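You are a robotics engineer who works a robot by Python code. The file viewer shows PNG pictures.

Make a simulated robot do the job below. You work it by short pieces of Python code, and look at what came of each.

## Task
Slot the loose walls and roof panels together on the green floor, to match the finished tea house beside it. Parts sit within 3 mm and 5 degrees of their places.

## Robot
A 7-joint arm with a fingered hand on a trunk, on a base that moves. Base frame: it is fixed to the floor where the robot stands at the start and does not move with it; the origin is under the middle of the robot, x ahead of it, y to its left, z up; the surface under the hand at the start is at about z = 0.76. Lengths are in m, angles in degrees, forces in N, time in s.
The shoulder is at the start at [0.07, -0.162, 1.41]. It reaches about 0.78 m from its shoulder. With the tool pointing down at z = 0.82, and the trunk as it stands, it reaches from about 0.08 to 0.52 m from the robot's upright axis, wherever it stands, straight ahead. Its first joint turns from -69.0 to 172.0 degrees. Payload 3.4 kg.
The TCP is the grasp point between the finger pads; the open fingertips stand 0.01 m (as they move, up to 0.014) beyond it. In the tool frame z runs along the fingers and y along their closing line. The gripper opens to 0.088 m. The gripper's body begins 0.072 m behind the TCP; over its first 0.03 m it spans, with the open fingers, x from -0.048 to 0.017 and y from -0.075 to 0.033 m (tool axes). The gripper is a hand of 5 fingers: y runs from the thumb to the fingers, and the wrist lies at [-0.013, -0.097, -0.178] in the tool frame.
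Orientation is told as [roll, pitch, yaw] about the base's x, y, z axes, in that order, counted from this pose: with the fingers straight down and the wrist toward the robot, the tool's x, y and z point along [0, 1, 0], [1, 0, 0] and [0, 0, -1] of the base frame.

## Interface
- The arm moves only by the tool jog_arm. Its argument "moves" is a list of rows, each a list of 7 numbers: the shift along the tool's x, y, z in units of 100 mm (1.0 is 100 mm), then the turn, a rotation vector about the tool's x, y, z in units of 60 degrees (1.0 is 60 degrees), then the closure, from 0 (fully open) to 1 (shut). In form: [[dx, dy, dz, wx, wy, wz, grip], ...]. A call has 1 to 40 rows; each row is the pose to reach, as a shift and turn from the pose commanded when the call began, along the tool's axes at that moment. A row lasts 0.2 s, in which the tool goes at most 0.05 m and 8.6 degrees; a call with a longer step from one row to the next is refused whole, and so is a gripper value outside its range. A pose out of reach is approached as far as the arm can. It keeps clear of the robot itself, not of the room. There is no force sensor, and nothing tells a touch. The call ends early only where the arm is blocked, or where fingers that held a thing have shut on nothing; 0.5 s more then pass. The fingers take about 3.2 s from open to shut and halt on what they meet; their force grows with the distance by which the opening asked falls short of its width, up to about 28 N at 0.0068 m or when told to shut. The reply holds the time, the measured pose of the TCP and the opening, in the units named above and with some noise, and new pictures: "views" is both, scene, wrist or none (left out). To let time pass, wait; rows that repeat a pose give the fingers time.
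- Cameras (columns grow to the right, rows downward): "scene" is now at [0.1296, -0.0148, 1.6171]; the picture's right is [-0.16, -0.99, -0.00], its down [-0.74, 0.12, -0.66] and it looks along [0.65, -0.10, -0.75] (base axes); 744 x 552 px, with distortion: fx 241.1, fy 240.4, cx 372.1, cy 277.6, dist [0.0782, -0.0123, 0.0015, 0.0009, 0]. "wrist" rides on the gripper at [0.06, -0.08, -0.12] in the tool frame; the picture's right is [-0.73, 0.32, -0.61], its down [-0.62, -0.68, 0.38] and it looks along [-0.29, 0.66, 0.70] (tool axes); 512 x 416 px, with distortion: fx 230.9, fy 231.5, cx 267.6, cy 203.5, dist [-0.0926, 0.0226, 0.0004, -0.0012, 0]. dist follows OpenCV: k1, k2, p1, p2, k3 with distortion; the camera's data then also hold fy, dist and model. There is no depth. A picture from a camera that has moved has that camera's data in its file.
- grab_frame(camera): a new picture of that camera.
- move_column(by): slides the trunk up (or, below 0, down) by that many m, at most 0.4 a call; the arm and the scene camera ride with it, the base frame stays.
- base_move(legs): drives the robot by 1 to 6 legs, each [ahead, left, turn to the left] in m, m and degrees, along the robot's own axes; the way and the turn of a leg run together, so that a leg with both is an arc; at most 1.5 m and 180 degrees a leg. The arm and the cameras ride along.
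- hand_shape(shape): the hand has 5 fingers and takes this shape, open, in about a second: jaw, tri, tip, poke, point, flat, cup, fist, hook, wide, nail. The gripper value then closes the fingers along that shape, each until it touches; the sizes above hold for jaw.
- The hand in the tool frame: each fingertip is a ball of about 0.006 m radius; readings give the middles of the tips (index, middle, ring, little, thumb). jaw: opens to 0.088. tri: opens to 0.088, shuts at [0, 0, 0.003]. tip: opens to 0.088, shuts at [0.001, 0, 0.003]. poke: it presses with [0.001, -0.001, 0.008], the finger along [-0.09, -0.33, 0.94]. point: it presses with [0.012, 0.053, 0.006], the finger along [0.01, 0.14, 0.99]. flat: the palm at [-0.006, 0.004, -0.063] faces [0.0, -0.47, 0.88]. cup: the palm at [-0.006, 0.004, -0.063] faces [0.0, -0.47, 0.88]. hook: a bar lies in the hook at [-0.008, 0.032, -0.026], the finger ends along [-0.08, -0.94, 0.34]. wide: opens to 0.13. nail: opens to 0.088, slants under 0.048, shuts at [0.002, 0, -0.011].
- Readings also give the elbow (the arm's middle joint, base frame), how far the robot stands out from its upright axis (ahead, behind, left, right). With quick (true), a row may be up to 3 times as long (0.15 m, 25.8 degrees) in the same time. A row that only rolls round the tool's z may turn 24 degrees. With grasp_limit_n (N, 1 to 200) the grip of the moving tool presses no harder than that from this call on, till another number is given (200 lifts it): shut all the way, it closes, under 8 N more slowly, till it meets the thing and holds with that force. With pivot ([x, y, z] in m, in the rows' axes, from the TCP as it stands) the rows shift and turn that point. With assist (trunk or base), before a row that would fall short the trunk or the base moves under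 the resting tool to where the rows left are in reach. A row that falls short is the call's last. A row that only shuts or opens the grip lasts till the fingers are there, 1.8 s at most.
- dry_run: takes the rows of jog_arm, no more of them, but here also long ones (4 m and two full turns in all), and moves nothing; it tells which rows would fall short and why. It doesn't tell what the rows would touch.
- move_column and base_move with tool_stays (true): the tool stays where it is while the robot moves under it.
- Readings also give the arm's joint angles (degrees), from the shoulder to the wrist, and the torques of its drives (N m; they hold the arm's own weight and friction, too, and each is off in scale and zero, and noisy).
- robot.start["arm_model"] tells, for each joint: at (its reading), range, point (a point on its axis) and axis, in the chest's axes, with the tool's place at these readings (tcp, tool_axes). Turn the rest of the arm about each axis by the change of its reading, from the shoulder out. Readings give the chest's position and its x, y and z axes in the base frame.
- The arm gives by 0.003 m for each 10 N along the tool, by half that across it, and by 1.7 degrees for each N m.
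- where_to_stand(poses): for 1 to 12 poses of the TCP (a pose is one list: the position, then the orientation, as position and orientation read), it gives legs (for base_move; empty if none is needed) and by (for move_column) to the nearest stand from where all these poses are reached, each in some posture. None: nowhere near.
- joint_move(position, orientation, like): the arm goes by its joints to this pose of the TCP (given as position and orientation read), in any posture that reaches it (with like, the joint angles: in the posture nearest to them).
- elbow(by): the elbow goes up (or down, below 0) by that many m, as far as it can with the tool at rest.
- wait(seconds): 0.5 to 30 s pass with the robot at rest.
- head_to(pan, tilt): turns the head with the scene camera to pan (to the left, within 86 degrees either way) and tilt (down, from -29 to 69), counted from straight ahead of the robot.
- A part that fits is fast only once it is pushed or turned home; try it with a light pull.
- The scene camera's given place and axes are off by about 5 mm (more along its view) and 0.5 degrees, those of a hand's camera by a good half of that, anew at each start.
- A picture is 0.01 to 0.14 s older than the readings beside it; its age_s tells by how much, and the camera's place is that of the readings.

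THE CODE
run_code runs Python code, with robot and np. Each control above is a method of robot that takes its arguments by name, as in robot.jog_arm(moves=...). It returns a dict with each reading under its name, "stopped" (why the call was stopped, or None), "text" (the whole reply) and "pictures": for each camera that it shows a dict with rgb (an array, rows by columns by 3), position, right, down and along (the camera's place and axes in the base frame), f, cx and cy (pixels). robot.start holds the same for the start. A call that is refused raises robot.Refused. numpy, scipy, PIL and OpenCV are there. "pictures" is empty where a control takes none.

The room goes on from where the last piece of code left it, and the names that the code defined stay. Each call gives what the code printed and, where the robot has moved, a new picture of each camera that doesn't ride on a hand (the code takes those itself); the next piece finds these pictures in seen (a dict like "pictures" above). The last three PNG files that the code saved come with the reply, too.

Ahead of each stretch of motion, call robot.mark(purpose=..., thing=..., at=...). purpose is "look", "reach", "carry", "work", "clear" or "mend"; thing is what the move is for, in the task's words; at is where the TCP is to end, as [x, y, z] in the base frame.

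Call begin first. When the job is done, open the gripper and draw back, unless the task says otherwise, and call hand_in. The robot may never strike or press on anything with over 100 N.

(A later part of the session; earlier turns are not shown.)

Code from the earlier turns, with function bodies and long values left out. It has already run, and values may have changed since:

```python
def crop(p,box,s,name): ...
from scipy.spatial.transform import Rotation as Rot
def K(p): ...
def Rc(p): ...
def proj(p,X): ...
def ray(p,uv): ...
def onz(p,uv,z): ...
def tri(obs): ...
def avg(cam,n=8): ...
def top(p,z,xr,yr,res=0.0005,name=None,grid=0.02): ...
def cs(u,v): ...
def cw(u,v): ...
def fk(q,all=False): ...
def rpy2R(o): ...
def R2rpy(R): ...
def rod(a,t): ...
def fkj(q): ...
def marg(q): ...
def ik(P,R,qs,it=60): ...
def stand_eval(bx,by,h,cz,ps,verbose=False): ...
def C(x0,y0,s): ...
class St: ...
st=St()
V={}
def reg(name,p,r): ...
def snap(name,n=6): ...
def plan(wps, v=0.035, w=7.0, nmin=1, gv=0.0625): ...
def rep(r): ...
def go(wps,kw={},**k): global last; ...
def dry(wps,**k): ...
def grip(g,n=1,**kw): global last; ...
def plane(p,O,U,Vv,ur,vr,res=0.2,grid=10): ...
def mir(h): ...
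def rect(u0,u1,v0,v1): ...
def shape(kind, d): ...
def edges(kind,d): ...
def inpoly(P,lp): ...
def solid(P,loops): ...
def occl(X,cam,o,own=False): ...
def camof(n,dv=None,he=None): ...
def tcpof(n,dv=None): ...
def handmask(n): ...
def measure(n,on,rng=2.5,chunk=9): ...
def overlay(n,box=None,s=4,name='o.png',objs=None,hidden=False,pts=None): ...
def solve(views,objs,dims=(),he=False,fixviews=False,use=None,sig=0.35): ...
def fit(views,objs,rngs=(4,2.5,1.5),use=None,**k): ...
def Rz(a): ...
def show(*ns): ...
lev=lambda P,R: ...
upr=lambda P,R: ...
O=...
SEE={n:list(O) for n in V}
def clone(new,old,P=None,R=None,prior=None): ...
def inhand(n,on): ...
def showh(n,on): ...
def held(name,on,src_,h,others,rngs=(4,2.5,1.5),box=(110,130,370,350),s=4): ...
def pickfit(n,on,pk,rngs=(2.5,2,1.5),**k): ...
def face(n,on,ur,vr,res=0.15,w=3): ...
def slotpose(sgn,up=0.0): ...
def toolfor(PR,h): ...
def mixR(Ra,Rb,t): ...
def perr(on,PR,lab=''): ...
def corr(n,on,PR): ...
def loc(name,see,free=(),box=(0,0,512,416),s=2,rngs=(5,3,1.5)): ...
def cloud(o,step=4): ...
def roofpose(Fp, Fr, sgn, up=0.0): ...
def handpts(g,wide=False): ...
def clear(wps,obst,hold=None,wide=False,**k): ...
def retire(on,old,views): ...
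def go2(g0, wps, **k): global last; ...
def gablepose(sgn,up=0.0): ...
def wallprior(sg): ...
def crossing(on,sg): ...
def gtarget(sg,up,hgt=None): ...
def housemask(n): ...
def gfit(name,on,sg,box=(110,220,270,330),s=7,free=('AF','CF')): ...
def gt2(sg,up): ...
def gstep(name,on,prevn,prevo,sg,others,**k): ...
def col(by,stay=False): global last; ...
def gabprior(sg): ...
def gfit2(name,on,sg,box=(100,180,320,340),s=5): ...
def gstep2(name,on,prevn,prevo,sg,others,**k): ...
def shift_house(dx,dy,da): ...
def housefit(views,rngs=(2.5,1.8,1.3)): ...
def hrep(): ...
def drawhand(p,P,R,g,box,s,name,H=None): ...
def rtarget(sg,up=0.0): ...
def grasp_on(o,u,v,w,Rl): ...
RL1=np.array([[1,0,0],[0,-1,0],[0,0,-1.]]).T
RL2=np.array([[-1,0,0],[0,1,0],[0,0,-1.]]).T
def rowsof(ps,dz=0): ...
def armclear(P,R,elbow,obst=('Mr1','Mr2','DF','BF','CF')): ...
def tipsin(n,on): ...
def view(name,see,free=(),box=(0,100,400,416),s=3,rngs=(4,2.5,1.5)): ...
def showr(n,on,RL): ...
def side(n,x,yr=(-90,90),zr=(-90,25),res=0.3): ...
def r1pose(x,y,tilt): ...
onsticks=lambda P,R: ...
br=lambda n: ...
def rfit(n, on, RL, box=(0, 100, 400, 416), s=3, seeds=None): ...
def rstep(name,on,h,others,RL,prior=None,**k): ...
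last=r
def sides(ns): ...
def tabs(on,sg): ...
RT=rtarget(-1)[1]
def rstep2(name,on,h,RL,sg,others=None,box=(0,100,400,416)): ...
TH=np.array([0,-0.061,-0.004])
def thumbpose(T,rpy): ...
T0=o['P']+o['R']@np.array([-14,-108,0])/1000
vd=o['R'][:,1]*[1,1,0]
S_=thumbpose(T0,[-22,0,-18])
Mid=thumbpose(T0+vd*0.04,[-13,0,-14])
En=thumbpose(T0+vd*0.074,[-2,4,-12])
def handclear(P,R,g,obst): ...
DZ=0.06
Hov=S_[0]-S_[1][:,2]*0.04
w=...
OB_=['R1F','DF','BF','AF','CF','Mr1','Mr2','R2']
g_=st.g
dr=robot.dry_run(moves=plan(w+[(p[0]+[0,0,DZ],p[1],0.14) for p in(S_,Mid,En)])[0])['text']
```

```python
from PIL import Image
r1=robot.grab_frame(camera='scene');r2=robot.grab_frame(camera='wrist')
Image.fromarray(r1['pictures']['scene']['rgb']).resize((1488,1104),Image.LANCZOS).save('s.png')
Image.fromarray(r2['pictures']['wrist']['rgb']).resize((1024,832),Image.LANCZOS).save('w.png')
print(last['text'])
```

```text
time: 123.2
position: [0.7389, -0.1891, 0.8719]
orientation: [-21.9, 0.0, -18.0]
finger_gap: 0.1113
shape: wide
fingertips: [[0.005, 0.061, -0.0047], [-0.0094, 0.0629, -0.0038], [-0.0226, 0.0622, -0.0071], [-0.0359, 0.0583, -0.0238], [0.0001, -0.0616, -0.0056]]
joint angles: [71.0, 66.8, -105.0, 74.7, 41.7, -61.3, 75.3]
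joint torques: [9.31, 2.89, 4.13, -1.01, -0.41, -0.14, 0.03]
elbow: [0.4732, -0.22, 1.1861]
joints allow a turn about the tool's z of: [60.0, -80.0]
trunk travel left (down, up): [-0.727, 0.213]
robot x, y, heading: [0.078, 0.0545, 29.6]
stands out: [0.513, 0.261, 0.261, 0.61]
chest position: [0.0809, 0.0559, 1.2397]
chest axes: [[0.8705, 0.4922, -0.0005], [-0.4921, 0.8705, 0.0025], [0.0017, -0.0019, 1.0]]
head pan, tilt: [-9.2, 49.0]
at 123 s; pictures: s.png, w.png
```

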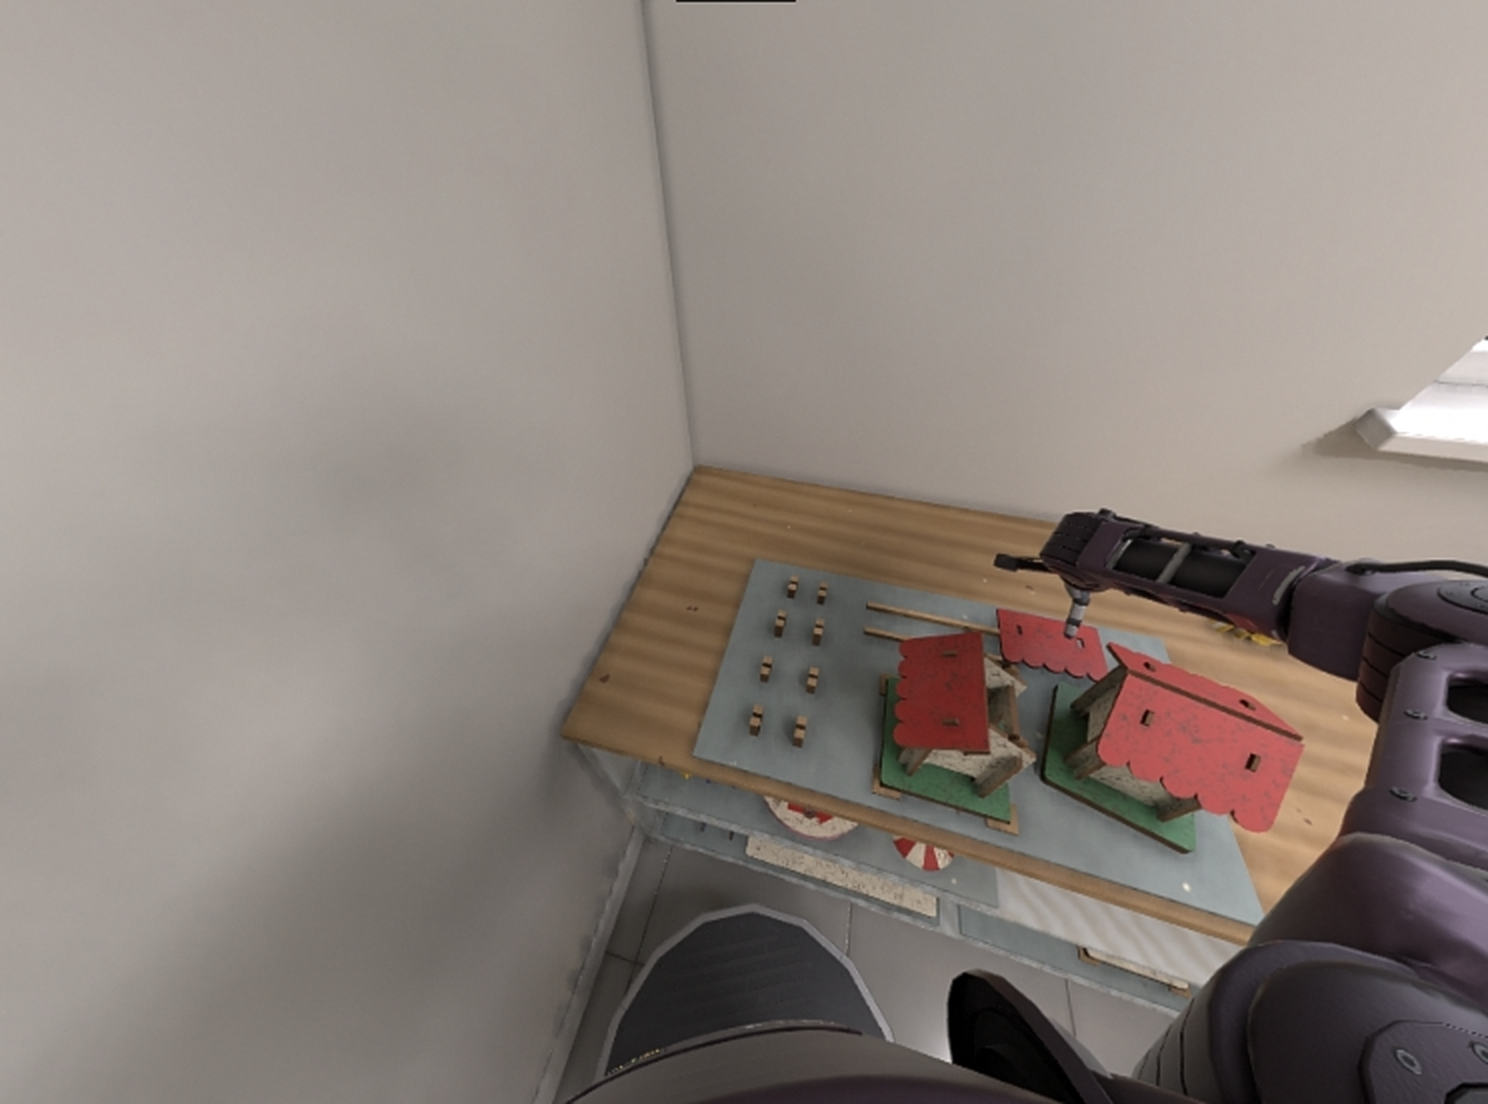

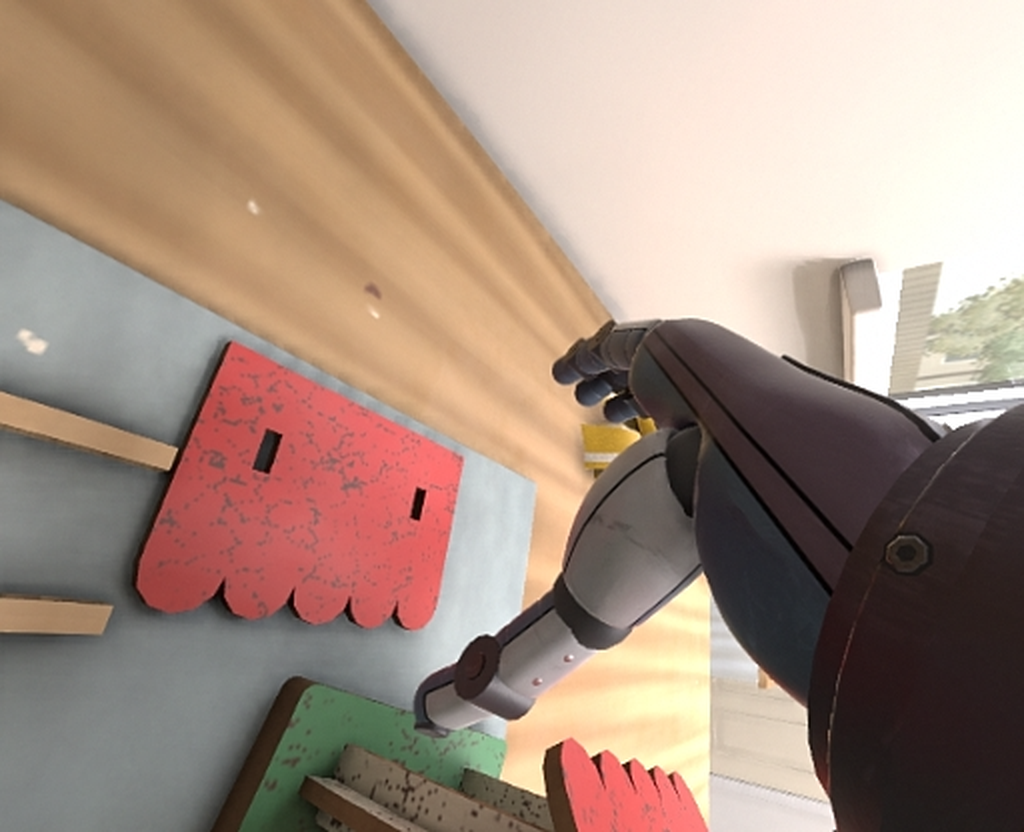

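```python
robot.mark(purpose='reach',thing='second roof panel',at=S_[0].round(4).tolist())
col(-DZ)
view('W61',['R2'],free=(),box=(0,100,400,416))
P,R=tcpof('W61');print(P,R2rpy(R));print((P+V['W61']['tips']@R.T).round(4));tipsin('W61','R2')
print(handclear(P,R,0.14,['Mr1','Mr2','MF']),armclear(P,R,last['elbow']))
```

```text
t 124.6 stopped None pos [0.7399, -0.1891, 0.8128] [-22.0, 0.0, -18.0] err mm [0.8 1.3 2.9] gap 0.1113 
  q [71.0, 66.6, -105.0, 74.5, 41.8, -61.3, 75.2] tq [8.46, 3.13, 3.75, -0.92, -0.54, -0.06, 0.1] elbow [0.4726, -0.2166, 1.1266]
[-0.667, 0.273] [0.082, 0.0576, 1.1812]
{('W61', 'R2'): (94, 0.07)}
dv [-0.4  -0.01 -0.61 -0.06  0.06  0.01] true-cmd [0.43 1.3  2.31]
[ 0.7395 -0.1891  0.8122] [-22.0746   0.0341 -17.992 ]
[[ 0.7995 -0.2019  0.8146]
 [ 0.7971 -0.2155  0.8192]
 [ 0.793  -0.2257  0.8272]
 [ 0.7875 -0.2303  0.8477]
 [ 0.6816 -0.168   0.8174]]
tips in R2 frame [[14.6, 12.5, 44.8], [27.9, 8.9, 49.4], [37.7, 3.9, 57.4], [41.8, -2.1, 77.9], [-29.9, -101.8, 47.6]]
[('Mr1', 70), ('Mr2', 23), ('MF', 34)] (56, 'Mr2')
at 125 s; pictures: scene, a.png
```

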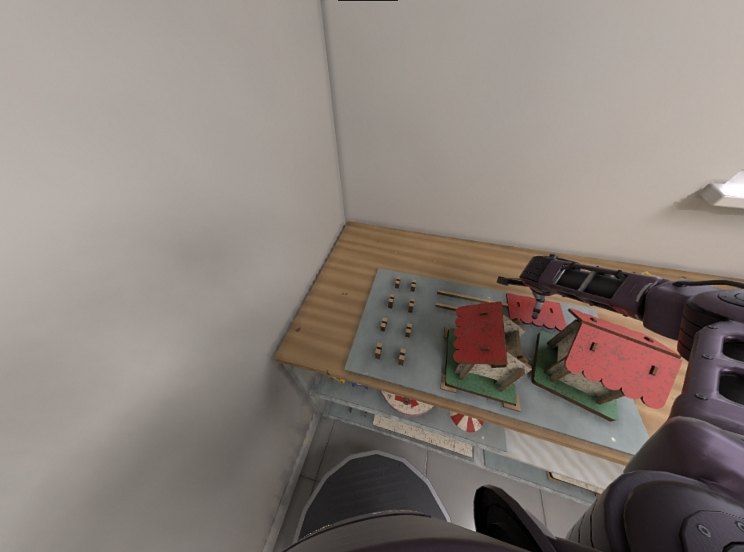

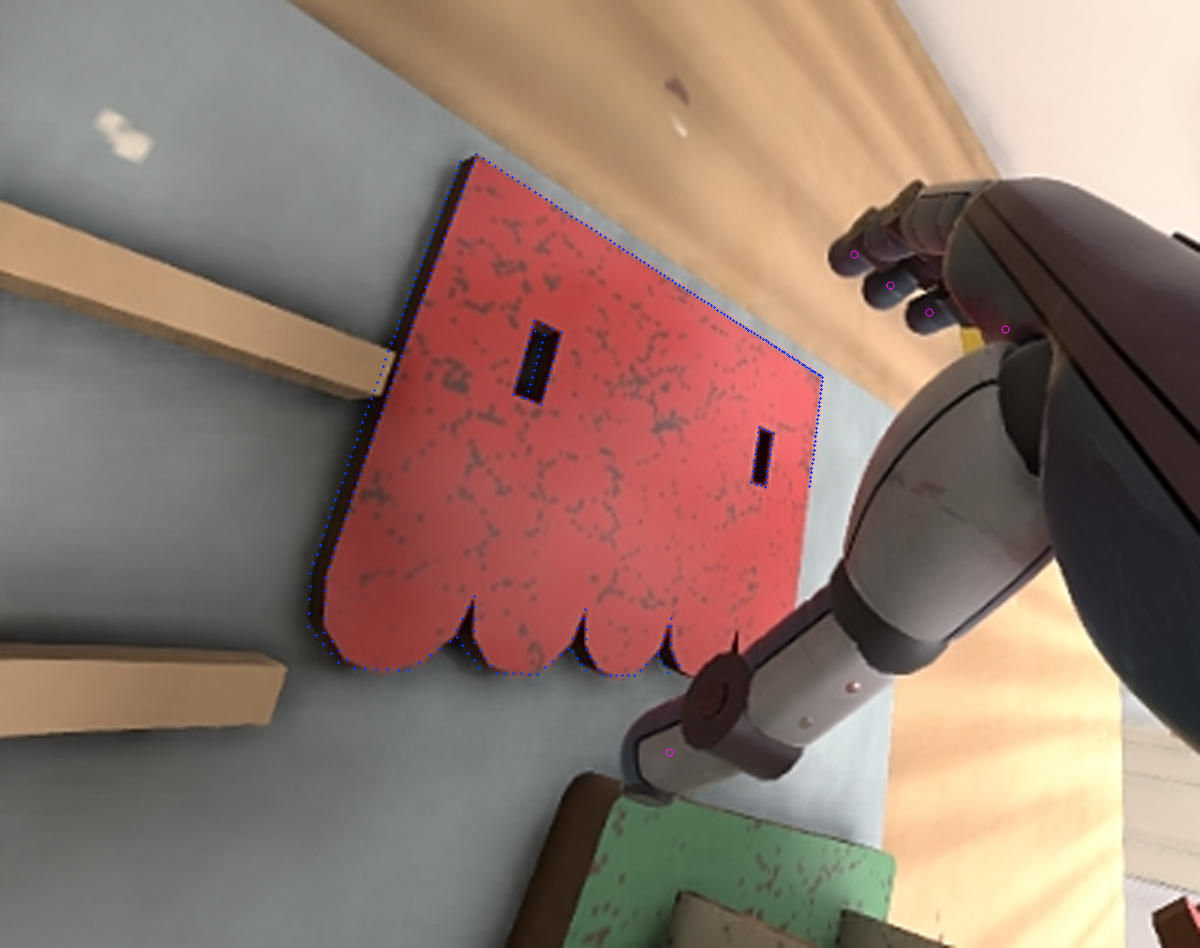

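```python
tp=V['W61']['tips']
TH=tp[4].copy()
o=O['R2'];T0=o['P']+o['R']@np.array([-14.05,-103.5,6.4])/1000
S2=thumbpose(T0,(-22,-1,-18));print(T0,S2[0]);X=S2[0]+tp@S2[1].T;print(((X-o['P'])@o['R']*1000).round(1).tolist())
off=np.array([0.0004,0.001,0.0015])
wps=[(S2[0]-off,S2[1],0.14)]
clear(wps,['Mr1','Mr2','MF'],wide=True,v=0.008)
robot.mark(purpose='reach',thing='second roof panel',at=S2[0].round(4).tolist())
go(wps,v=0.008)
view('W62',['R2'],free=(),box=(0,100,400,416));tipsin('W62','R2')
P,R=tcpof('W62');print(handclear(P,R,0.14,['Mr1','Mr2','MF']),armclear(P,R,last['elbow']))
```

```text
[ 0.6814 -0.1839  0.7762] [ 0.7393 -0.2051  0.7721]
[[30.4, 10.8, 5.8], [43.7, 7.1, 10.4], [53.5, 2.0, 18.4], [57.4, -4.3, 38.8], [-14.1, -103.5, 6.4]]
clearance hand/part: 18Mr2 15Mr2 13Mr2 11Mr2 11Mr2 10MF
t 126.3 stopped None pos [0.7396, -0.2034, 0.7712] [-22.1, -1.2, -18.0] err mm [0.7 2.7 0.6] gap 0.1113 
  q [64.7, 63.6, -105.4, 67.4, 39.0, -54.7, 79.4] tq [8.5, 3.97, 3.46, -1.26, -0.38, -0.1, 0.02] elbow [0.4733, -0.2067, 1.1067]
{('W62', 'R2'): (90, 0.07)}
dv [-0.55 -1.39  0.25 -0.    0.03  0.04] true-cmd [0.11 1.28 0.87]
tips in R2 frame [[30.1, 10.6, 5.4], [43.4, 6.9, 10.0], [53.1, 1.7, 18.0], [57.0, -4.6, 38.4], [-14.3, -103.8, 5.6]]
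[('Mr1', 50), ('Mr2', 13), ('MF', 11)] (23, 'Mr2')
at 126 s; pictures: scene, a.png
```

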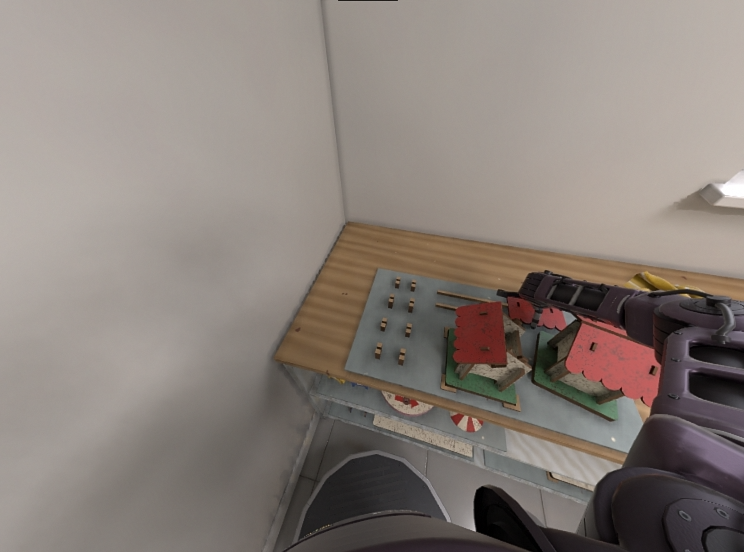

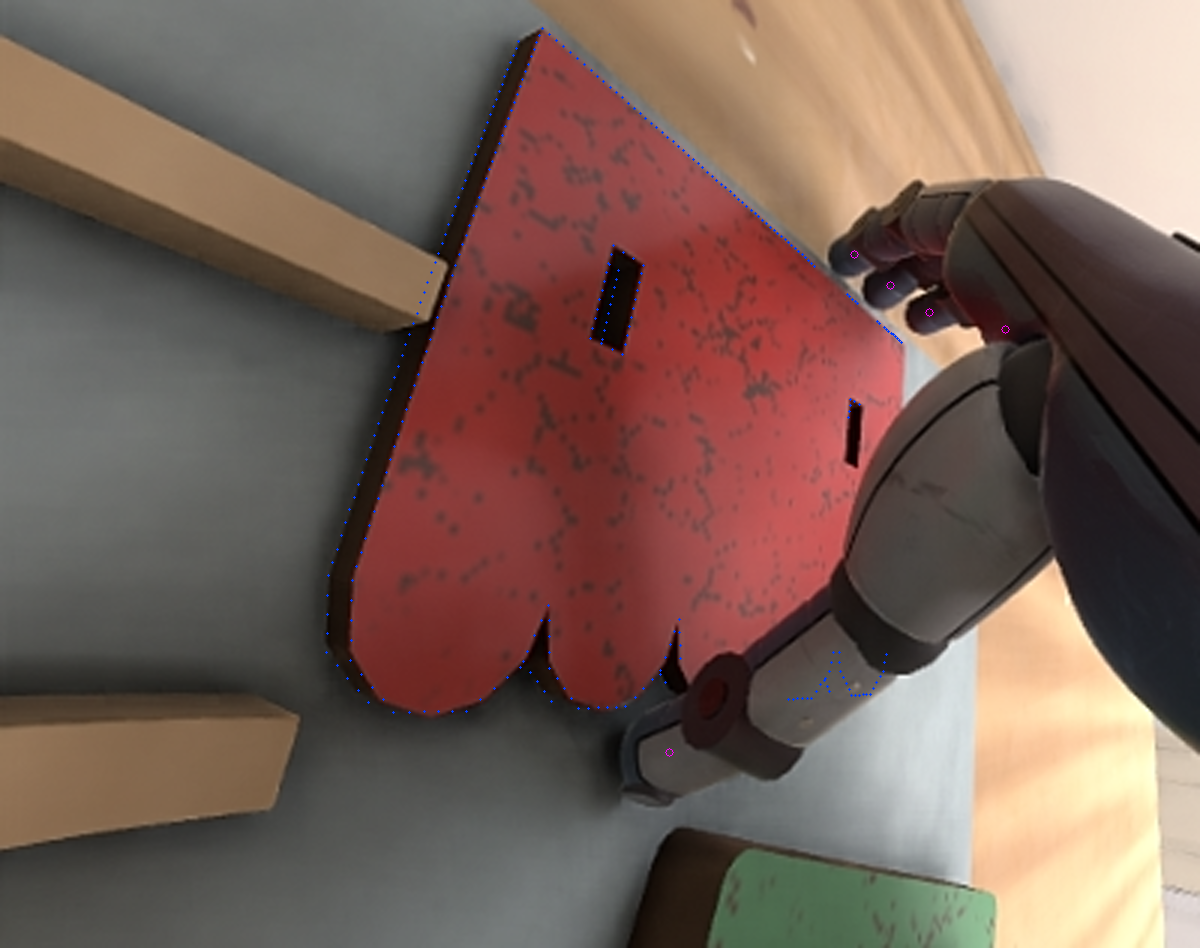

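```python
R2_0=dict(P=O['R2']['P'].copy(),R=O['R2']['R'].copy())
Tc=st.P+st.R@TH   # commanded thumb
print(Tc)
def pushwp(s,rpy,dz=0.0,dl=0.0):
    P,R=thumbpose(Tc+vd*s/1000+np.array([-vd[1],vd[0],0])*dl/1000+[0,0,dz/1000],rpy);return (P,R,0.14)
wps=[pushwp(20,(-17.5,-0.5,-16),0.2),pushwp(40,(-13,0,-14),0.2)]
clear(wps,['Mr1','Mr2','MF'],wide=True,v=0.005)
robot.mark(purpose='work',thing='second roof panel',at=wps[-1][0].round(4).tolist())
go(wps,v=0.005)
snap('W63');V['W63']['sg']=[0.7]*3+[0.09]*3;V['W63']['mask']=housemask('W63');SEE['W63']=['R2b']
V['W63']['dv']=V['W62']['dv']*0.5
P,R=tcpof('W63');Th=P+R@V['W63']['tips'][4];print('thumb',Th)
Rn=Rz(-8)@R2_0['R'];Pn=Th-Rn@np.array([-14.05,-99,0])/1000;Pn[2]=R2_0['P'][2]
clone('R2b','R2',Pn,Rn)
overlay('W63',(0,60,400,416),3,'a.png',pts=P+V['W63']['tips']@R.T)
```

```text
[ 0.681  -0.1849  0.7747]
clearance hand/part: 13MF 15Mr2 18Mr2 20Mr2 20Mr2 22Mr2 23Mr2 24Mr2 25Mr2
t 128.7 stopped None pos [0.7801, -0.1961, 0.7716] [-12.9, 0.2, -13.8] err mm [-0.1  1.4  2.2] gap 0.1108 
  q [63.6, 60.6, -101.8, 53.7, 50.7, -39.2, 65.9] tq [9.04, 5.28, 3.03, -1.16, -0.44, 0.01, 0.09] elbow [0.4782, -0.1932, 1.0928]
thumb [ 0.7199 -0.1809  0.7774]
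at 129 s; pictures: scene, a.png
```

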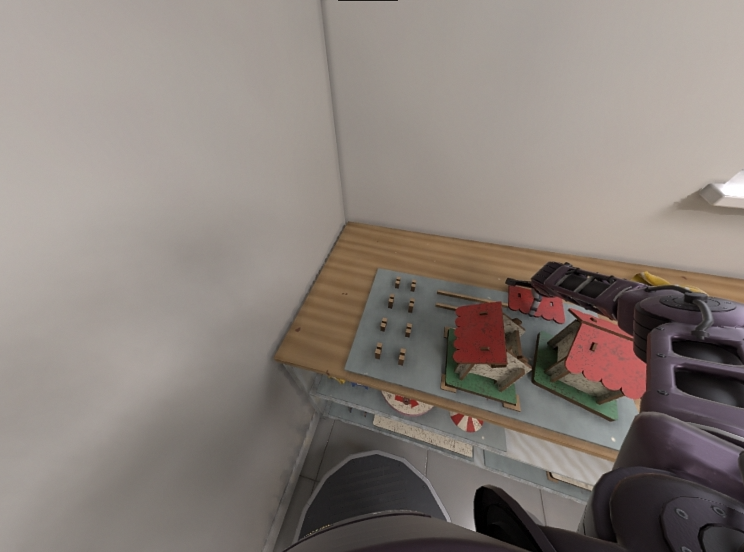

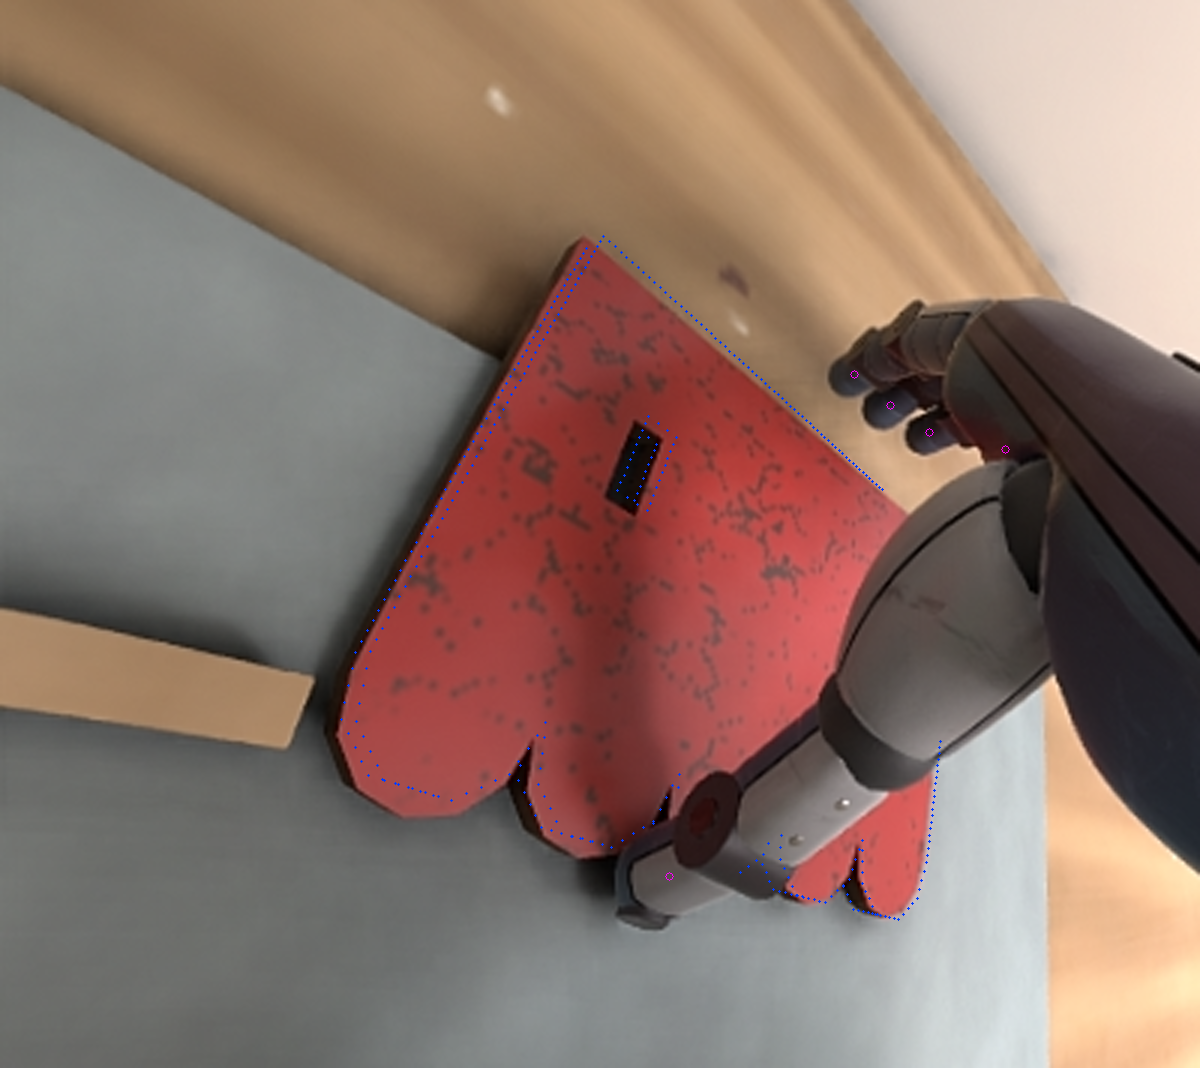

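```python
Rn=Rz(-7)@R2_0['R'];Pn=Th-Rn@np.array([-13.5,-97,0])/1000;Pn[2]=R2_0['P'][2]
clone('R2b','R2',Pn,Rn)
rfit('W63','R2b',RL2,box=(0,60,400,416))
print(V['W63']['tips'])
# mat edge line
def matedge():
    return R2_0['P']+R2_0['R']@np.array([0,9.5,0])/1000
print([k for k in O]);print({k:(O[k]['P'],O[k]['R']) for k in O if O[k]['kind'] not in('roof','side','gable')})
```

```text
score 66.6 (95, 0.09)
R2b [ 817.1 -195.7  769.6] [ 0.15  0.06 -1.28] sd [0.7  0.71 0.71 0.13 0.15 0.11]
in hand [ 9.41 35.85 -0.22] [ -1.53  12.97 -12.45]
tips in R2b frame [[8.7, 23.9, 5.3], [23.0, 22.6, 7.7], [34.6, 19.3, 13.9], [42.8, 13.6, 33.1], [-13.3, -97.3, 7.6]]
true-cmd [-0.14  1.4   2.17]
[[ 0.005   0.061  -0.0047]
 [-0.0094  0.0629 -0.0038]
 [-0.0226  0.0622 -0.0071]
 [-0.0359  0.0583 -0.0238]
 [-0.0001 -0.062  -0.0056]]
['A', 'B', 'C', 'D', 'F', 'R1', 'R2', 'M', 'A3', 'A4', 'A5', 'A6', 'A7', 'A8', 'A9', 'A10', 'AF', 'C13', 'Mr1', 'Mr2', 'MF', 'C14', 'F0', 'C15', 'C16', 'CF', 'D19', 'D20', 'D21', 'D22', 'D23', 'D24', 'D25', 'DF', 'B28', 'B29', 'B30', 'B31', 'B32', 'B33', 'B34', 'B35', 'BF', 'B36', 'R1a', 'R1b', 'R1c', 'R1d', 'R1e', 'R1f', 'R1g', 'R1h', 'R1i', 'R1j', 'R1k', 'R1l', 'R1m', 'R1n', 'R1o', 'R1p', 'R1q', 'R1F', 'R2b']
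{'D': (array([0.7015, 0.1802, 0.7671]), array([[ 0.0912,  0.0022, -0.9958],
       [-0.9958,  0.0006, -0.0912],
       [ 0.0004,  1.    ,  0.0022]])), 'F': (array([ 0.5217, -0.0523,  0.7747]), array([[ 0.0816,  0.9967, -0.    ],
       [-0.9967,  0.0816, -0.    ],
       [-0.    ,  0.    ,  1.    ]])), 'M': (array([ 0.6011, -0.0449,  0.7662]), array([[ 0.0922,  0.9957, -0.0001],
       [-0.9957,  0.0922,  0.    ],
       [ 0.    ,  0.0001,  1.    ]])), 'MF': (array([ 0.5824, -0.2585,  0.7746]), array([[ 0.986 ,  0.1668,  0.    ],
       [-0.1668,  0.986 ,  0.    ],
       [ 0.    ,  0.    ,  1.    ]])), 'F0': (array([ 0.5215, -0.0527,  0.7748]), array([[ 0.0926,  0.9957,  0.    ],
       [-0.9957,  0.0926, -0.0003],
       [-0.0003,  0.    ,  1.    ]])), 'D19': (array([0.6974, 0.1778, 0.8172]), array([[ 0.1202,  0.0281, -0.9924],
       [-0.9927,  0.0108, -0.1199],
       [ 0.0074,  0.9995,  0.0292]])), 'D20': (array([ 0.5614, -0.0483,  0.9095]), array([[ 0.0946,  0.0162, -0.9954],
       [-0.9955, -0.0022, -0.0947],
       [-0.0037,  0.9999,  0.0159]])), 'D21': (array([ 0.5616, -0.0508,  0.8786]), array([[ 0.0559,  0.0039, -0.9984],
       [-0.9984,  0.0059, -0.0559],
       [ 0.0057,  1.    ,  0.0043]])), 'D22': (array([ 0.5649, -0.0489,  0.8448]), array([[ 0.0776, -0.0016, -0.997 ],
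       [-0.997 ,  0.0024, -0.0776],
       [ 0.0025,  1.    , -0.0014]])), 'D23': (array([ 0.5649, -0.0489,  0.8257]), array([[ 0.0839,  0.0012, -0.9965],
       [-0.9965, -0.0013, -0.0839],
       [-0.0014,  1.    ,  0.001 ]])), 'D24': (array([ 0.563 , -0.0487,  0.7826]), array([[ 0.0868, -0.0019, -0.9962],
       [-0.9962,  0.0003, -0.0868],
       [ 0.0005,  1.    , -0.0018]])), 'D25': (array([ 0.5631, -0.0486,  0.7818]), array([[ 0.0854,  0.0027, -0.9963],
       [-0.9963,  0.    , -0.0854],
       [-0.0002,  1.    ,  0.0027]])), 'DF': (array([ 0.5638, -0.049 ,  0.782 ]), array([[ 0.0808,  0.0006, -0.9967],
       [-0.9967, -0.0005, -0.0808],
       [-0.0005,  1.    ,  0.0006]]))}
at 129 s; pictures: a.png
```

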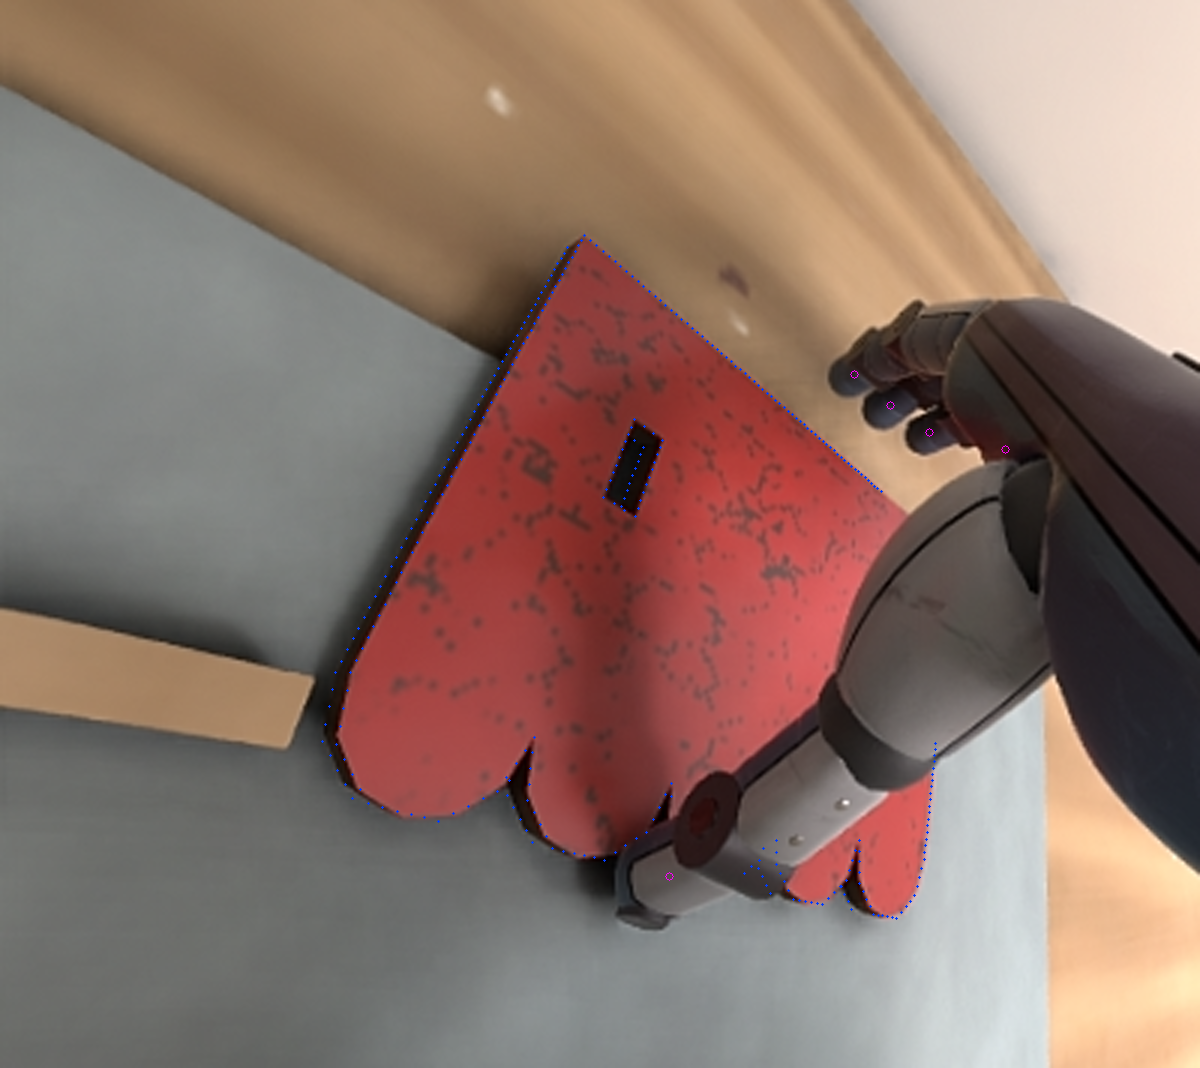

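```python
wps=[pushwp(57,(-7.5,1.5,-13),-0.6),pushwp(74,(-2,3,-12.5),-0.6)]
print(wps[-1][0]);dry(wps,v=0.005)
robot.mark(purpose='work',thing='second roof panel',at=wps[-1][0].round(4).tolist())
go(wps,v=0.005)
def pview(name,on,prev,guess,box=(0,60,400,416),seeds=None,dvf=0.5):
    snap(name);V[name]['sg']=[0.7]*3+[0.09]*3;V[name]['mask']=housemask(name);SEE[name]=[on];V[name]['dv']=V['W62']['dv']*dvf
    clone(on,'R2',*guess(name));rfit(name,on,RL2,box=box,seeds=seeds)
def g1(n):
    P,R=tcpof(n);Th=P+R@V[n]['tips'][4];print('thumb',Th);Rn=Rz(-15)@R2_0['R'];Pn=Th-Rn@np.array([-13.5,-97.5,0])/1000;Pn[2]=R2_0['P'][2];return Pn,Rn
pview('W64','R2c','R2b',g1)
```

```text
[ 0.8144 -0.1917  0.7653]
7 every row is in reach
fingertips at the last pose, as now bent (base frame): [[0.875, -0.199, 0.768], [0.873, -0.213, 0.767], [0.871, -0.226, 0.771], [0.865, -0.238, 0.789], [0.754, -0.177, 0.775]]
t 130.4 stopped None pos [0.8145, -0.1902, 0.7663] [-1.9, 3.0, -12.5] err mm [0.1 1.5 1. ] gap 0.1118 
  q [58.0, 48.2, -86.8, 19.5, 90.1, -30.5, 18.3] tq [10.06, 4.99, 1.22, -1.44, -0.19, 0.66, 0.1] elbow [0.4939, -0.1371, 1.0608]
thumb [ 0.7528 -0.177   0.7759]
score 47.4 (66, 0.11)
R2c [ 846.2 -210.1  770. ] [  0.02  -0.07 -12.11] sd [0.7  0.71 0.72 0.14 0.16 0.11]
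in hand [-12.75  35.04  -5.1 ] [-3.08  1.91 -0.34]
tips in R2c frame [[-17.5, 26.0, -2.4], [-3.1, 27.8, -2.9], [10.0, 27.2, 0.9], [22.7, 24.1, 18.2], [-13.5, -98.2, 5.9]]
true-cmd [0.14 1.52 1.05]
at 130 s; pictures: scene, a.png
```

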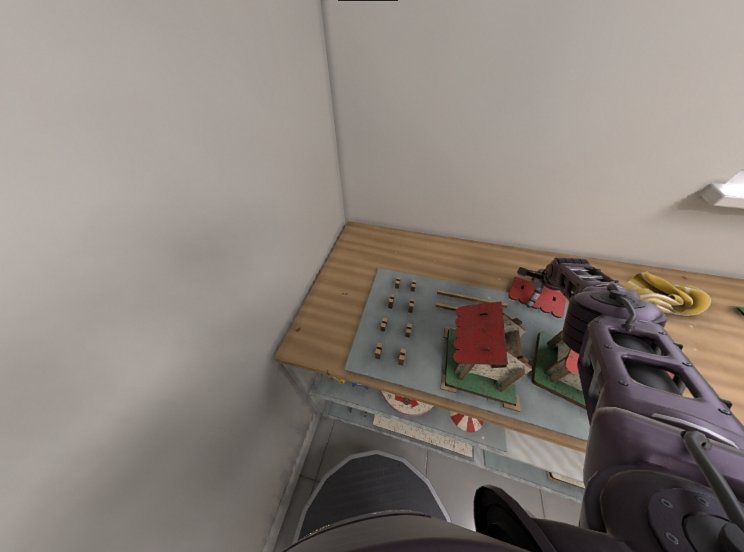

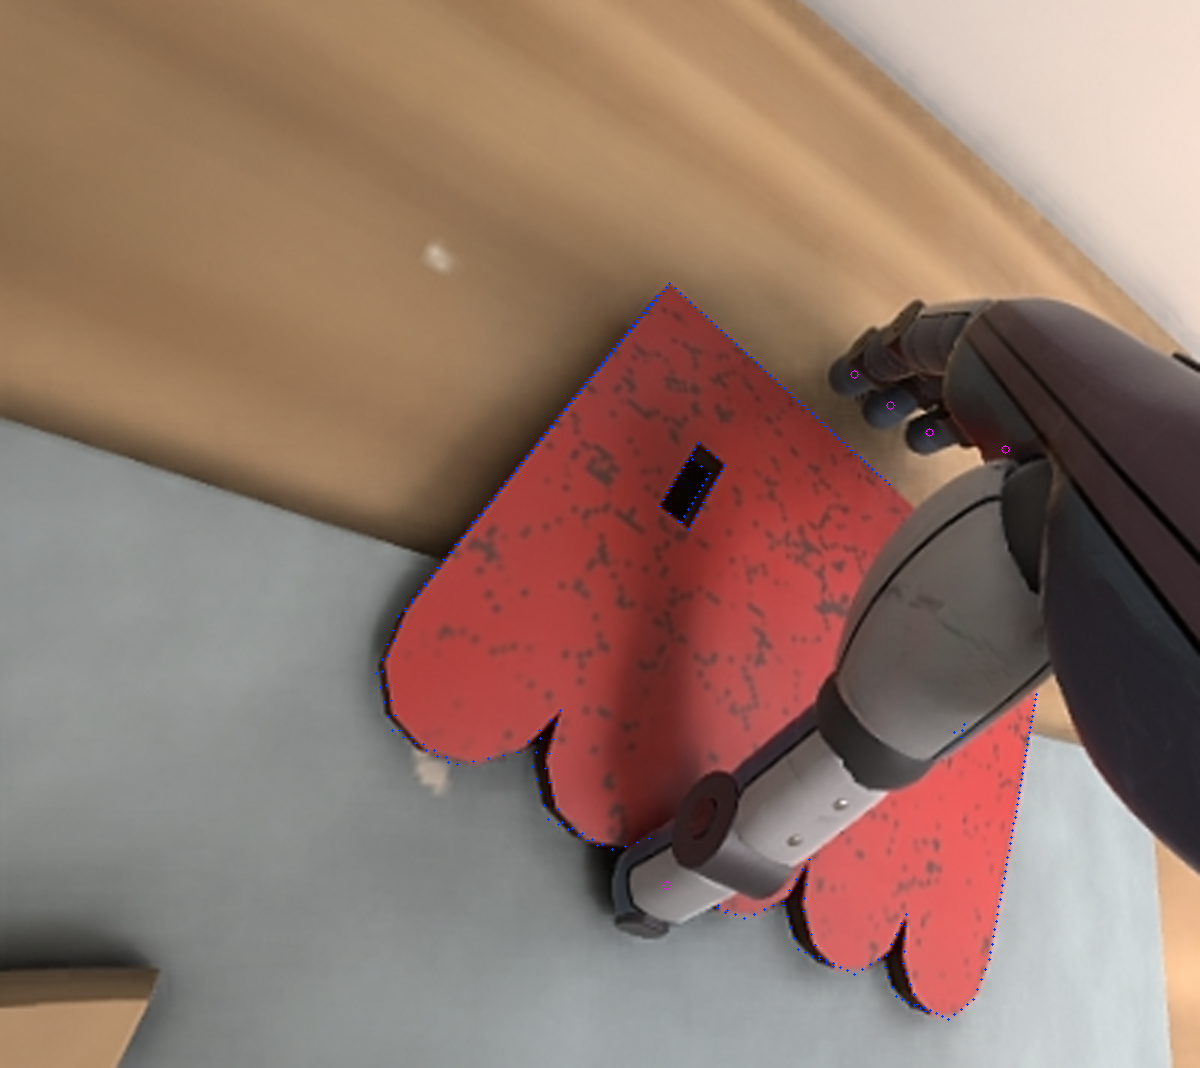

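```python
def backp(n,uv,z):
    from scipy.optimize import least_squares
    c=camof(n);s=least_squares(lambda x:proj(c,np.array([[x[0],x[1],z]]))[0]-np.array(uv),[0.79,-0.19]);return np.r_[s.x,z]
c_=C(0,60,3)
o=O['R2c'];zm=o['P'][2]-0.00303
pts=[backp('W64',c_(*p),zm) for p in [(100,449),(300,514),(430,555),(1045,738),(1075,744)]]
for p in pts: print(p.round(4),((p-R2_0['P'])@R2_0['R']*1000).round(1))
cm=o['P']+o['R']@np.array([0,-47.4,0])/1000;print('CoM',((cm-R2_0['P'])@R2_0['R']*1000).round(1))
print(V['W64']['tips'])
```

```text
[ 0.7855 -0.0795  0.7669] [-108.5    9.7   -2.8]
[ 0.7878 -0.1047  0.7669] [-83.2   9.7  -2.8]
[ 0.7897 -0.124   0.7669] [-63.9   9.9  -2.8]
[ 0.8037 -0.2881  0.7669] [100.8   8.9  -2.9]
[ 0.8056 -0.3031  0.7669] [116.    9.3  -2.9]
CoM [12.9 13.   0.1]
[[ 0.005   0.061  -0.0047]
 [-0.0094  0.0629 -0.0038]
 [-0.0226  0.0622 -0.0071]
 [-0.0359  0.0583 -0.0238]
 [ 0.0001 -0.0634 -0.0062]]
at 130 s; pictures: none, as the robot has not moved
```

```python
for n in ['W%d'%i for i in range(40,60)]:
    if n in SEE and SEE[n] and SEE[n][0].startswith('R1'):
        on=SEE[n][0];print(n,on,end=' ');tipsin(n,on);p,r=inhand(n,on);print('    ',(p*1000).round(1),Rot.from_matrix(r@RL2).as_rotvec(degrees=True).round(1))
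Image.fromarray(np.clip(V['W53']['rgb'] if 'rgb' in V['W53'] else V['W53']['img'],0,255).astype(np.uint8)[60:416,0:400]).resize((1200,1068),Image.LANCZOS).save('b.png') if ('rgb' in V['W53'] or 'img' in V['W53']) else print(V['W53'].keys())
```

```text
W42 R1b tips in R1b frame [[12.3, -83.7, 18.5], [-2.0, -85.0, 19.2], [-16.3, -86.5, 21.7], [-29.8, -84.1, 37.5], [3.8, 9.7, 20.0]]
     [ -3.5 -37.4  21.9] [   0.1    0.1 -177.6]
W44 R1c tips in R1c frame [[2.6, -103.4, -2.9], [-11.3, -103.2, -2.4], [-26.2, -101.1, -1.6], [-38.4, -97.3, 13.0], [-5.8, 4.9, -1.0]]
     [  5.5 -50.9  -2. ] [   0.2    0.5 -178.2]
W45 R1d tips in R1d frame [[1.6, -63.8, 9.3], [-11.1, -78.9, 16.3], [-24.9, -76.9, 17.1], [-38.4, -72.0, 29.2], [-5.2, 4.4, -2.4]]
     [  5.2 -33.    1.5] [   1.4   19.5 -176.6]
W46 R1e tips in R1e frame [[-6.2, -145.0, 17.5], [-20.1, -146.2, 16.6], [-34.3, -148.6, 20.3], [-48.3, -145.8, 34.7], [-17.4, -47.1, 9.5]]
     [ 20.1 -99.4   5.7] [   1.4    9.1 -176.3]
W48 R1g tips in R1g frame [[7.4, -102.7, -0.9], [-6.9, -102.1, -2.0], [-20.3, -100.6, 0.0], [-33.9, -99.3, 13.4], [-5.3, 4.9, 1.0]]
     [  4.7 -51.6   0.2] [  -0.     0.  -176.1]
W49 R1h tips in R1h frame [[13.3, -97.2, -0.7], [-2.1, -100.6, 0.6], [-15.2, -95.5, 0.7], [-28.5, -97.8, 15.1], [-4.1, 5.0, 2.2]]
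     [  3.3 -48.8   2.8] [   0.8   -0.4 -173.5]
W50 R1i tips in R1i frame [[13.6, -89.5, 9.4], [-0.2, -99.5, 13.5], [-13.2, -100.8, 14.5], [-26.4, -100.0, 27.6], [0.4, -18.6, 10.9]]
     [  1.8 -54.8  15.3] [  -0.     0.2 -173.2]
W51 R1j tips in R1j frame [[16.1, -108.0, 1.6], [3.0, -113.6, 2.3], [-10.7, -114.5, 4.6], [-24.0, -111.6, 20.8], [-4.5, 7.9, 1.2]]
     [  2.8 -51.6  -2.7] [  -0.3    1.2 -172.5]
W52 R1k tips in R1k frame [[13.8, -97.4, -4.2], [0.5, -101.7, -3.5], [-14.2, -96.5, -1.9], [-26.8, -96.1, 12.3], [-3.1, 4.9, -3.7]]
     [  3.9 -47.5  -3.2] [  -0.2    1.3 -172.6]
W53 R1l tips in R1l frame [[13.9, -97.2, -3.6], [0.6, -101.5, -3.3], [-14.2, -96.3, -2.1], [-27.3, -95.8, 11.7], [-4.3, 5.3, -2.2]]
     [  3.4 -47.4  -2.4] [   2.5    1.  -172.9]
W54 R1m tips in R1m frame [[13.9, -97.0, -3.3], [0.6, -101.3, -3.1], [-14.2, -96.0, -1.9], [-27.3, -95.5, 11.9], [-4.2, 5.6, -1.8]]
     [  3.3 -47.1  -2. ] [   2.8    0.9 -173. ]
W55 R1n tips in R1n frame [[13.9, -97.0, -3.3], [0.6, -101.3, -3.0], [-14.2, -96.0, -1.9], [-27.2, -95.5, 11.9], [-4.1, 5.6, -1.8]]
     [  3.2 -47.2  -2.1] [   2.7    0.9 -173. ]
W56 R1o tips in R1o frame [[13.9, -97.0, -3.2], [0.6, -101.3, -3.1], [-14.2, -96.0, -1.9], [-27.3, -95.5, 11.9], [-4.2, 5.6, -1.8]]
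     [  3.2 -47.1  -2. ] [   2.8    0.9 -173. ]
W57 R1p tips in R1p frame [[14.0, -97.0, -3.1], [0.7, -101.3, -3.1], [-14.1, -96.0, -2.0], [-27.3, -95.5, 11.6], [-4.0, 5.6, -1.9]]
     [  3.1 -47.2  -2.1] [   3.5    1.  -173. ]
W58 R1q tips in R1q frame [[13.3, -97.1, -2.2], [0.6, -101.2, -3.2], [-14.1, -95.9, -2.0], [-27.2, -95.4, 11.8], [-4.1, 5.6, -2.4]]
     [  3.2 -47.1  -2.6] [   2.3    1.2 -173. ]
W59 R1F tips in R1F frame [[14.1, -106.6, 2.8], [0.1, -110.2, 1.5], [-13.2, -111.0, 4.5], [-26.7, -105.2, 17.5], [-5.5, 14.6, 1.5]]
     [  3.8 -46.5  -3.8] [   2.2    1.3 -173.1]
at 130 s; pictures: b.png
```

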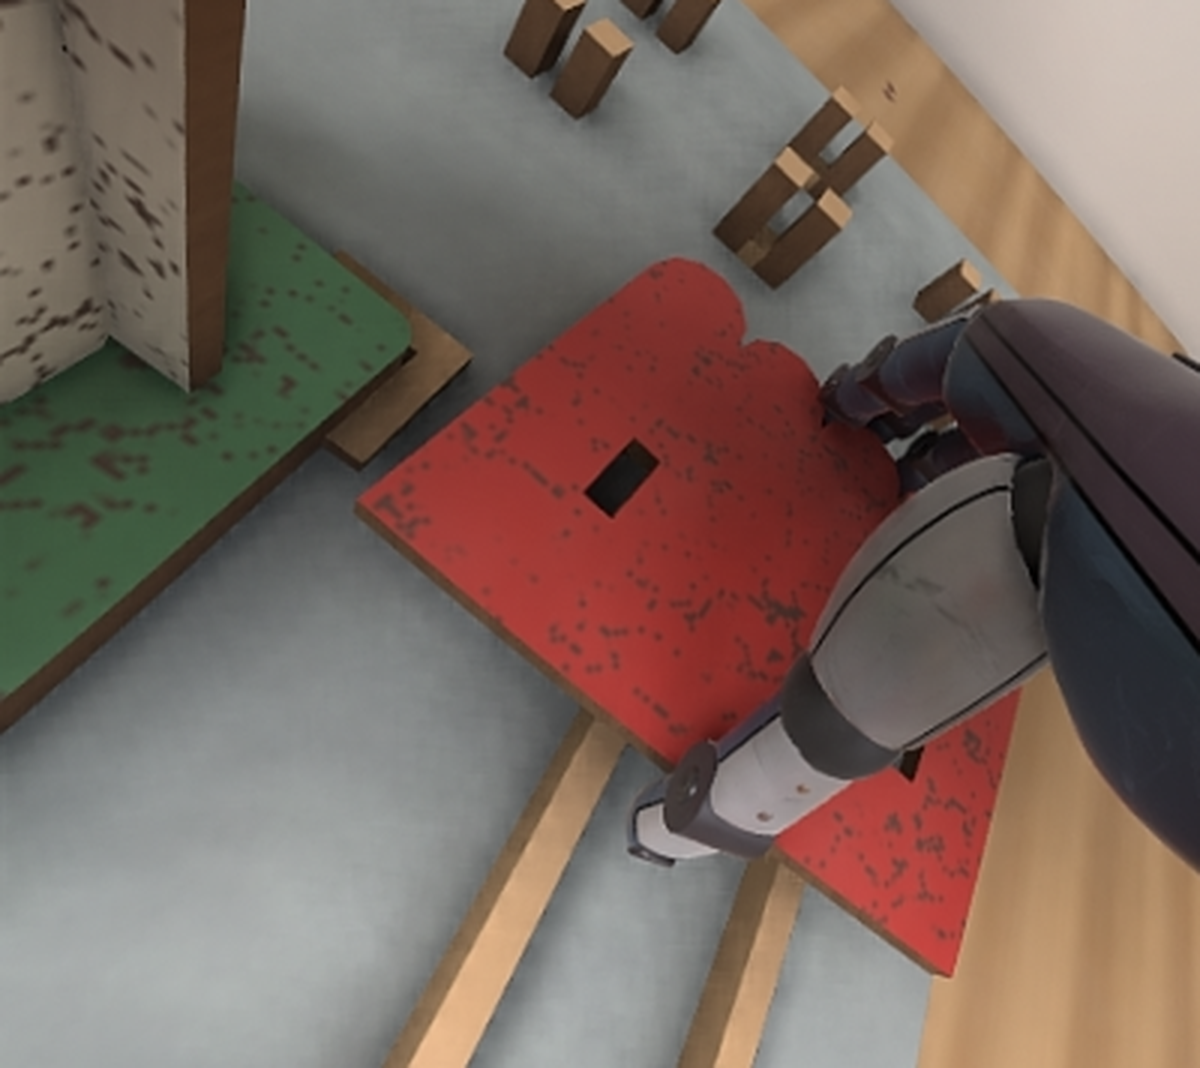

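```python
ZT,ZM=0.7577,0.7667
def tipped(o):
    e=R2_0['P']+R2_0['R']@np.array([0,9.5,-3.03])/1000;ax=-R2_0['R'][:,0]
    for an in np.arange(0,15,0.02):
        Q=Rot.from_rotvec(ax*np.radians(an)).as_matrix();P=e+Q@(o['P']-[0,0,o['P'][2]-R2_0['P'][2]]-e);R=Q@o['R']
        if (P+R@np.array([-70.3,0,-3.03])/1000)[2]<=ZT: break
    print('tilt',an);return P,R
TP=tipped(O['R2c'])
CT=np.array([[5.1,49.8,2.5],[-8.8,50.6,2.4],[-22.6,50.5,-0.6],[-35.1,44.5,-14],[0,-52.0,0.4]])/1000
def gpose(PR,rpy,zth,vth=-98.5):
    R=rpy2R(rpy);T=PR[0]+PR[1]@np.array([-14.05,vth,0])/1000;T[2]=zth;P=T-R@CT[4];X=P+CT@R.T
    print('contact tips',((X-PR[0])@PR[1]*1000).round(1).tolist(),'above',((X[:,2]-[ZT,ZT,ZT,ZT,ZM])*1000).round(1));return P,R
G=gpose(TP,(0,4.3,-15),ZM+0.0088)
X=G[0]+tp@G[1].T;print('open tips',((X-TP[0])@TP[1]*1000).round(1).tolist());print(G[0],G[0]-tcpof('W64')[0])
```

```text
tilt 7.48
contact tips [[-14.2, 3.3, 3.4], [-0.2, 3.5, 2.9], [13.7, 2.6, 5.2], [26.4, -4.7, 17.8], [-14.0, -98.6, 0.5]] above [ 8.1  8.1 11.1 24.9  8.8]
open tips [[-13.2, 14.2, 11.1], [1.2, 15.4, 9.6], [14.5, 13.9, 12.3], [28.3, 8.6, 28.2], [-14.4, -108.4, 6.1]]
[ 0.8037 -0.1891  0.772 ] [-0.0108  0.0011  0.0057]
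at 130 s; pictures: none, as the robot has not moved
```

```python
G=gpose(TP,(0,4.5,-15),ZM+0.0095,vth=-99)
off=np.array([0.0002,0.0013,0.0010])
robot.mark(purpose='reach',thing='second roof panel',at=G[0].round(4).tolist())
rows,P_,R_,g_=plan([(G[0]-off,G[1],0.14)],v=0.004)
rows.append(rows[-1][:6]+[0.24])
last=robot.jog_arm(moves=rows);st.P,st.R,st.g=P_,R_,0.24;rep(last);print(last['fingertips'])
pview('W65','R2d','R2c',lambda n:TP)
```

```text
contact tips [[-14.1, 2.8, 3.6], [-0.2, 2.9, 3.1], [13.7, 2.0, 5.5], [26.4, -5.2, 18.1], [-14.0, -99.1, 1.1]] above [ 8.4  8.5 11.5 25.3  9.5]
t 132.7 stopped None pos [0.8045, -0.1897, 0.7717] [-0.2, 4.4, -14.8] err mm [1.5 0.6 0.2] gap 0.0993 
  q [59.6, 55.2, -91.3, 33.7, 82.8, -31.7, 34.1] tq [10.04, 5.18, 2.45, -1.37, -0.15, 0.43, 0.04] elbow [0.4876, -0.1685, 1.0783]
[[0.0044, 0.055, -0.0008], [-0.0091, 0.0563, 0.0015], [-0.0233, 0.0562, -0.0025], [-0.0353, 0.0495, -0.017], [-0.0004, -0.0549, -0.0027]]
score 67.1 (87, 0.07)
R2d [ 847.3 -210.8  762.7] [ -2.02   7.17 -12.33] sd [0.7  0.71 0.72 0.15 0.16 0.1 ]
in hand [-9.43 47.27  5.41] [ 2.73 -2.07 -2.51]
tips in R2d frame [[-13.2, 8.0, 7.1], [0.2, 8.8, 4.3], [14.5, 7.9, 7.8], [26.7, 0.0, 21.5], [-13.3, -102.0, 3.6]]
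true-cmd [1.49 0.55 0.18]
at 133 s; pictures: scene, a.png
```

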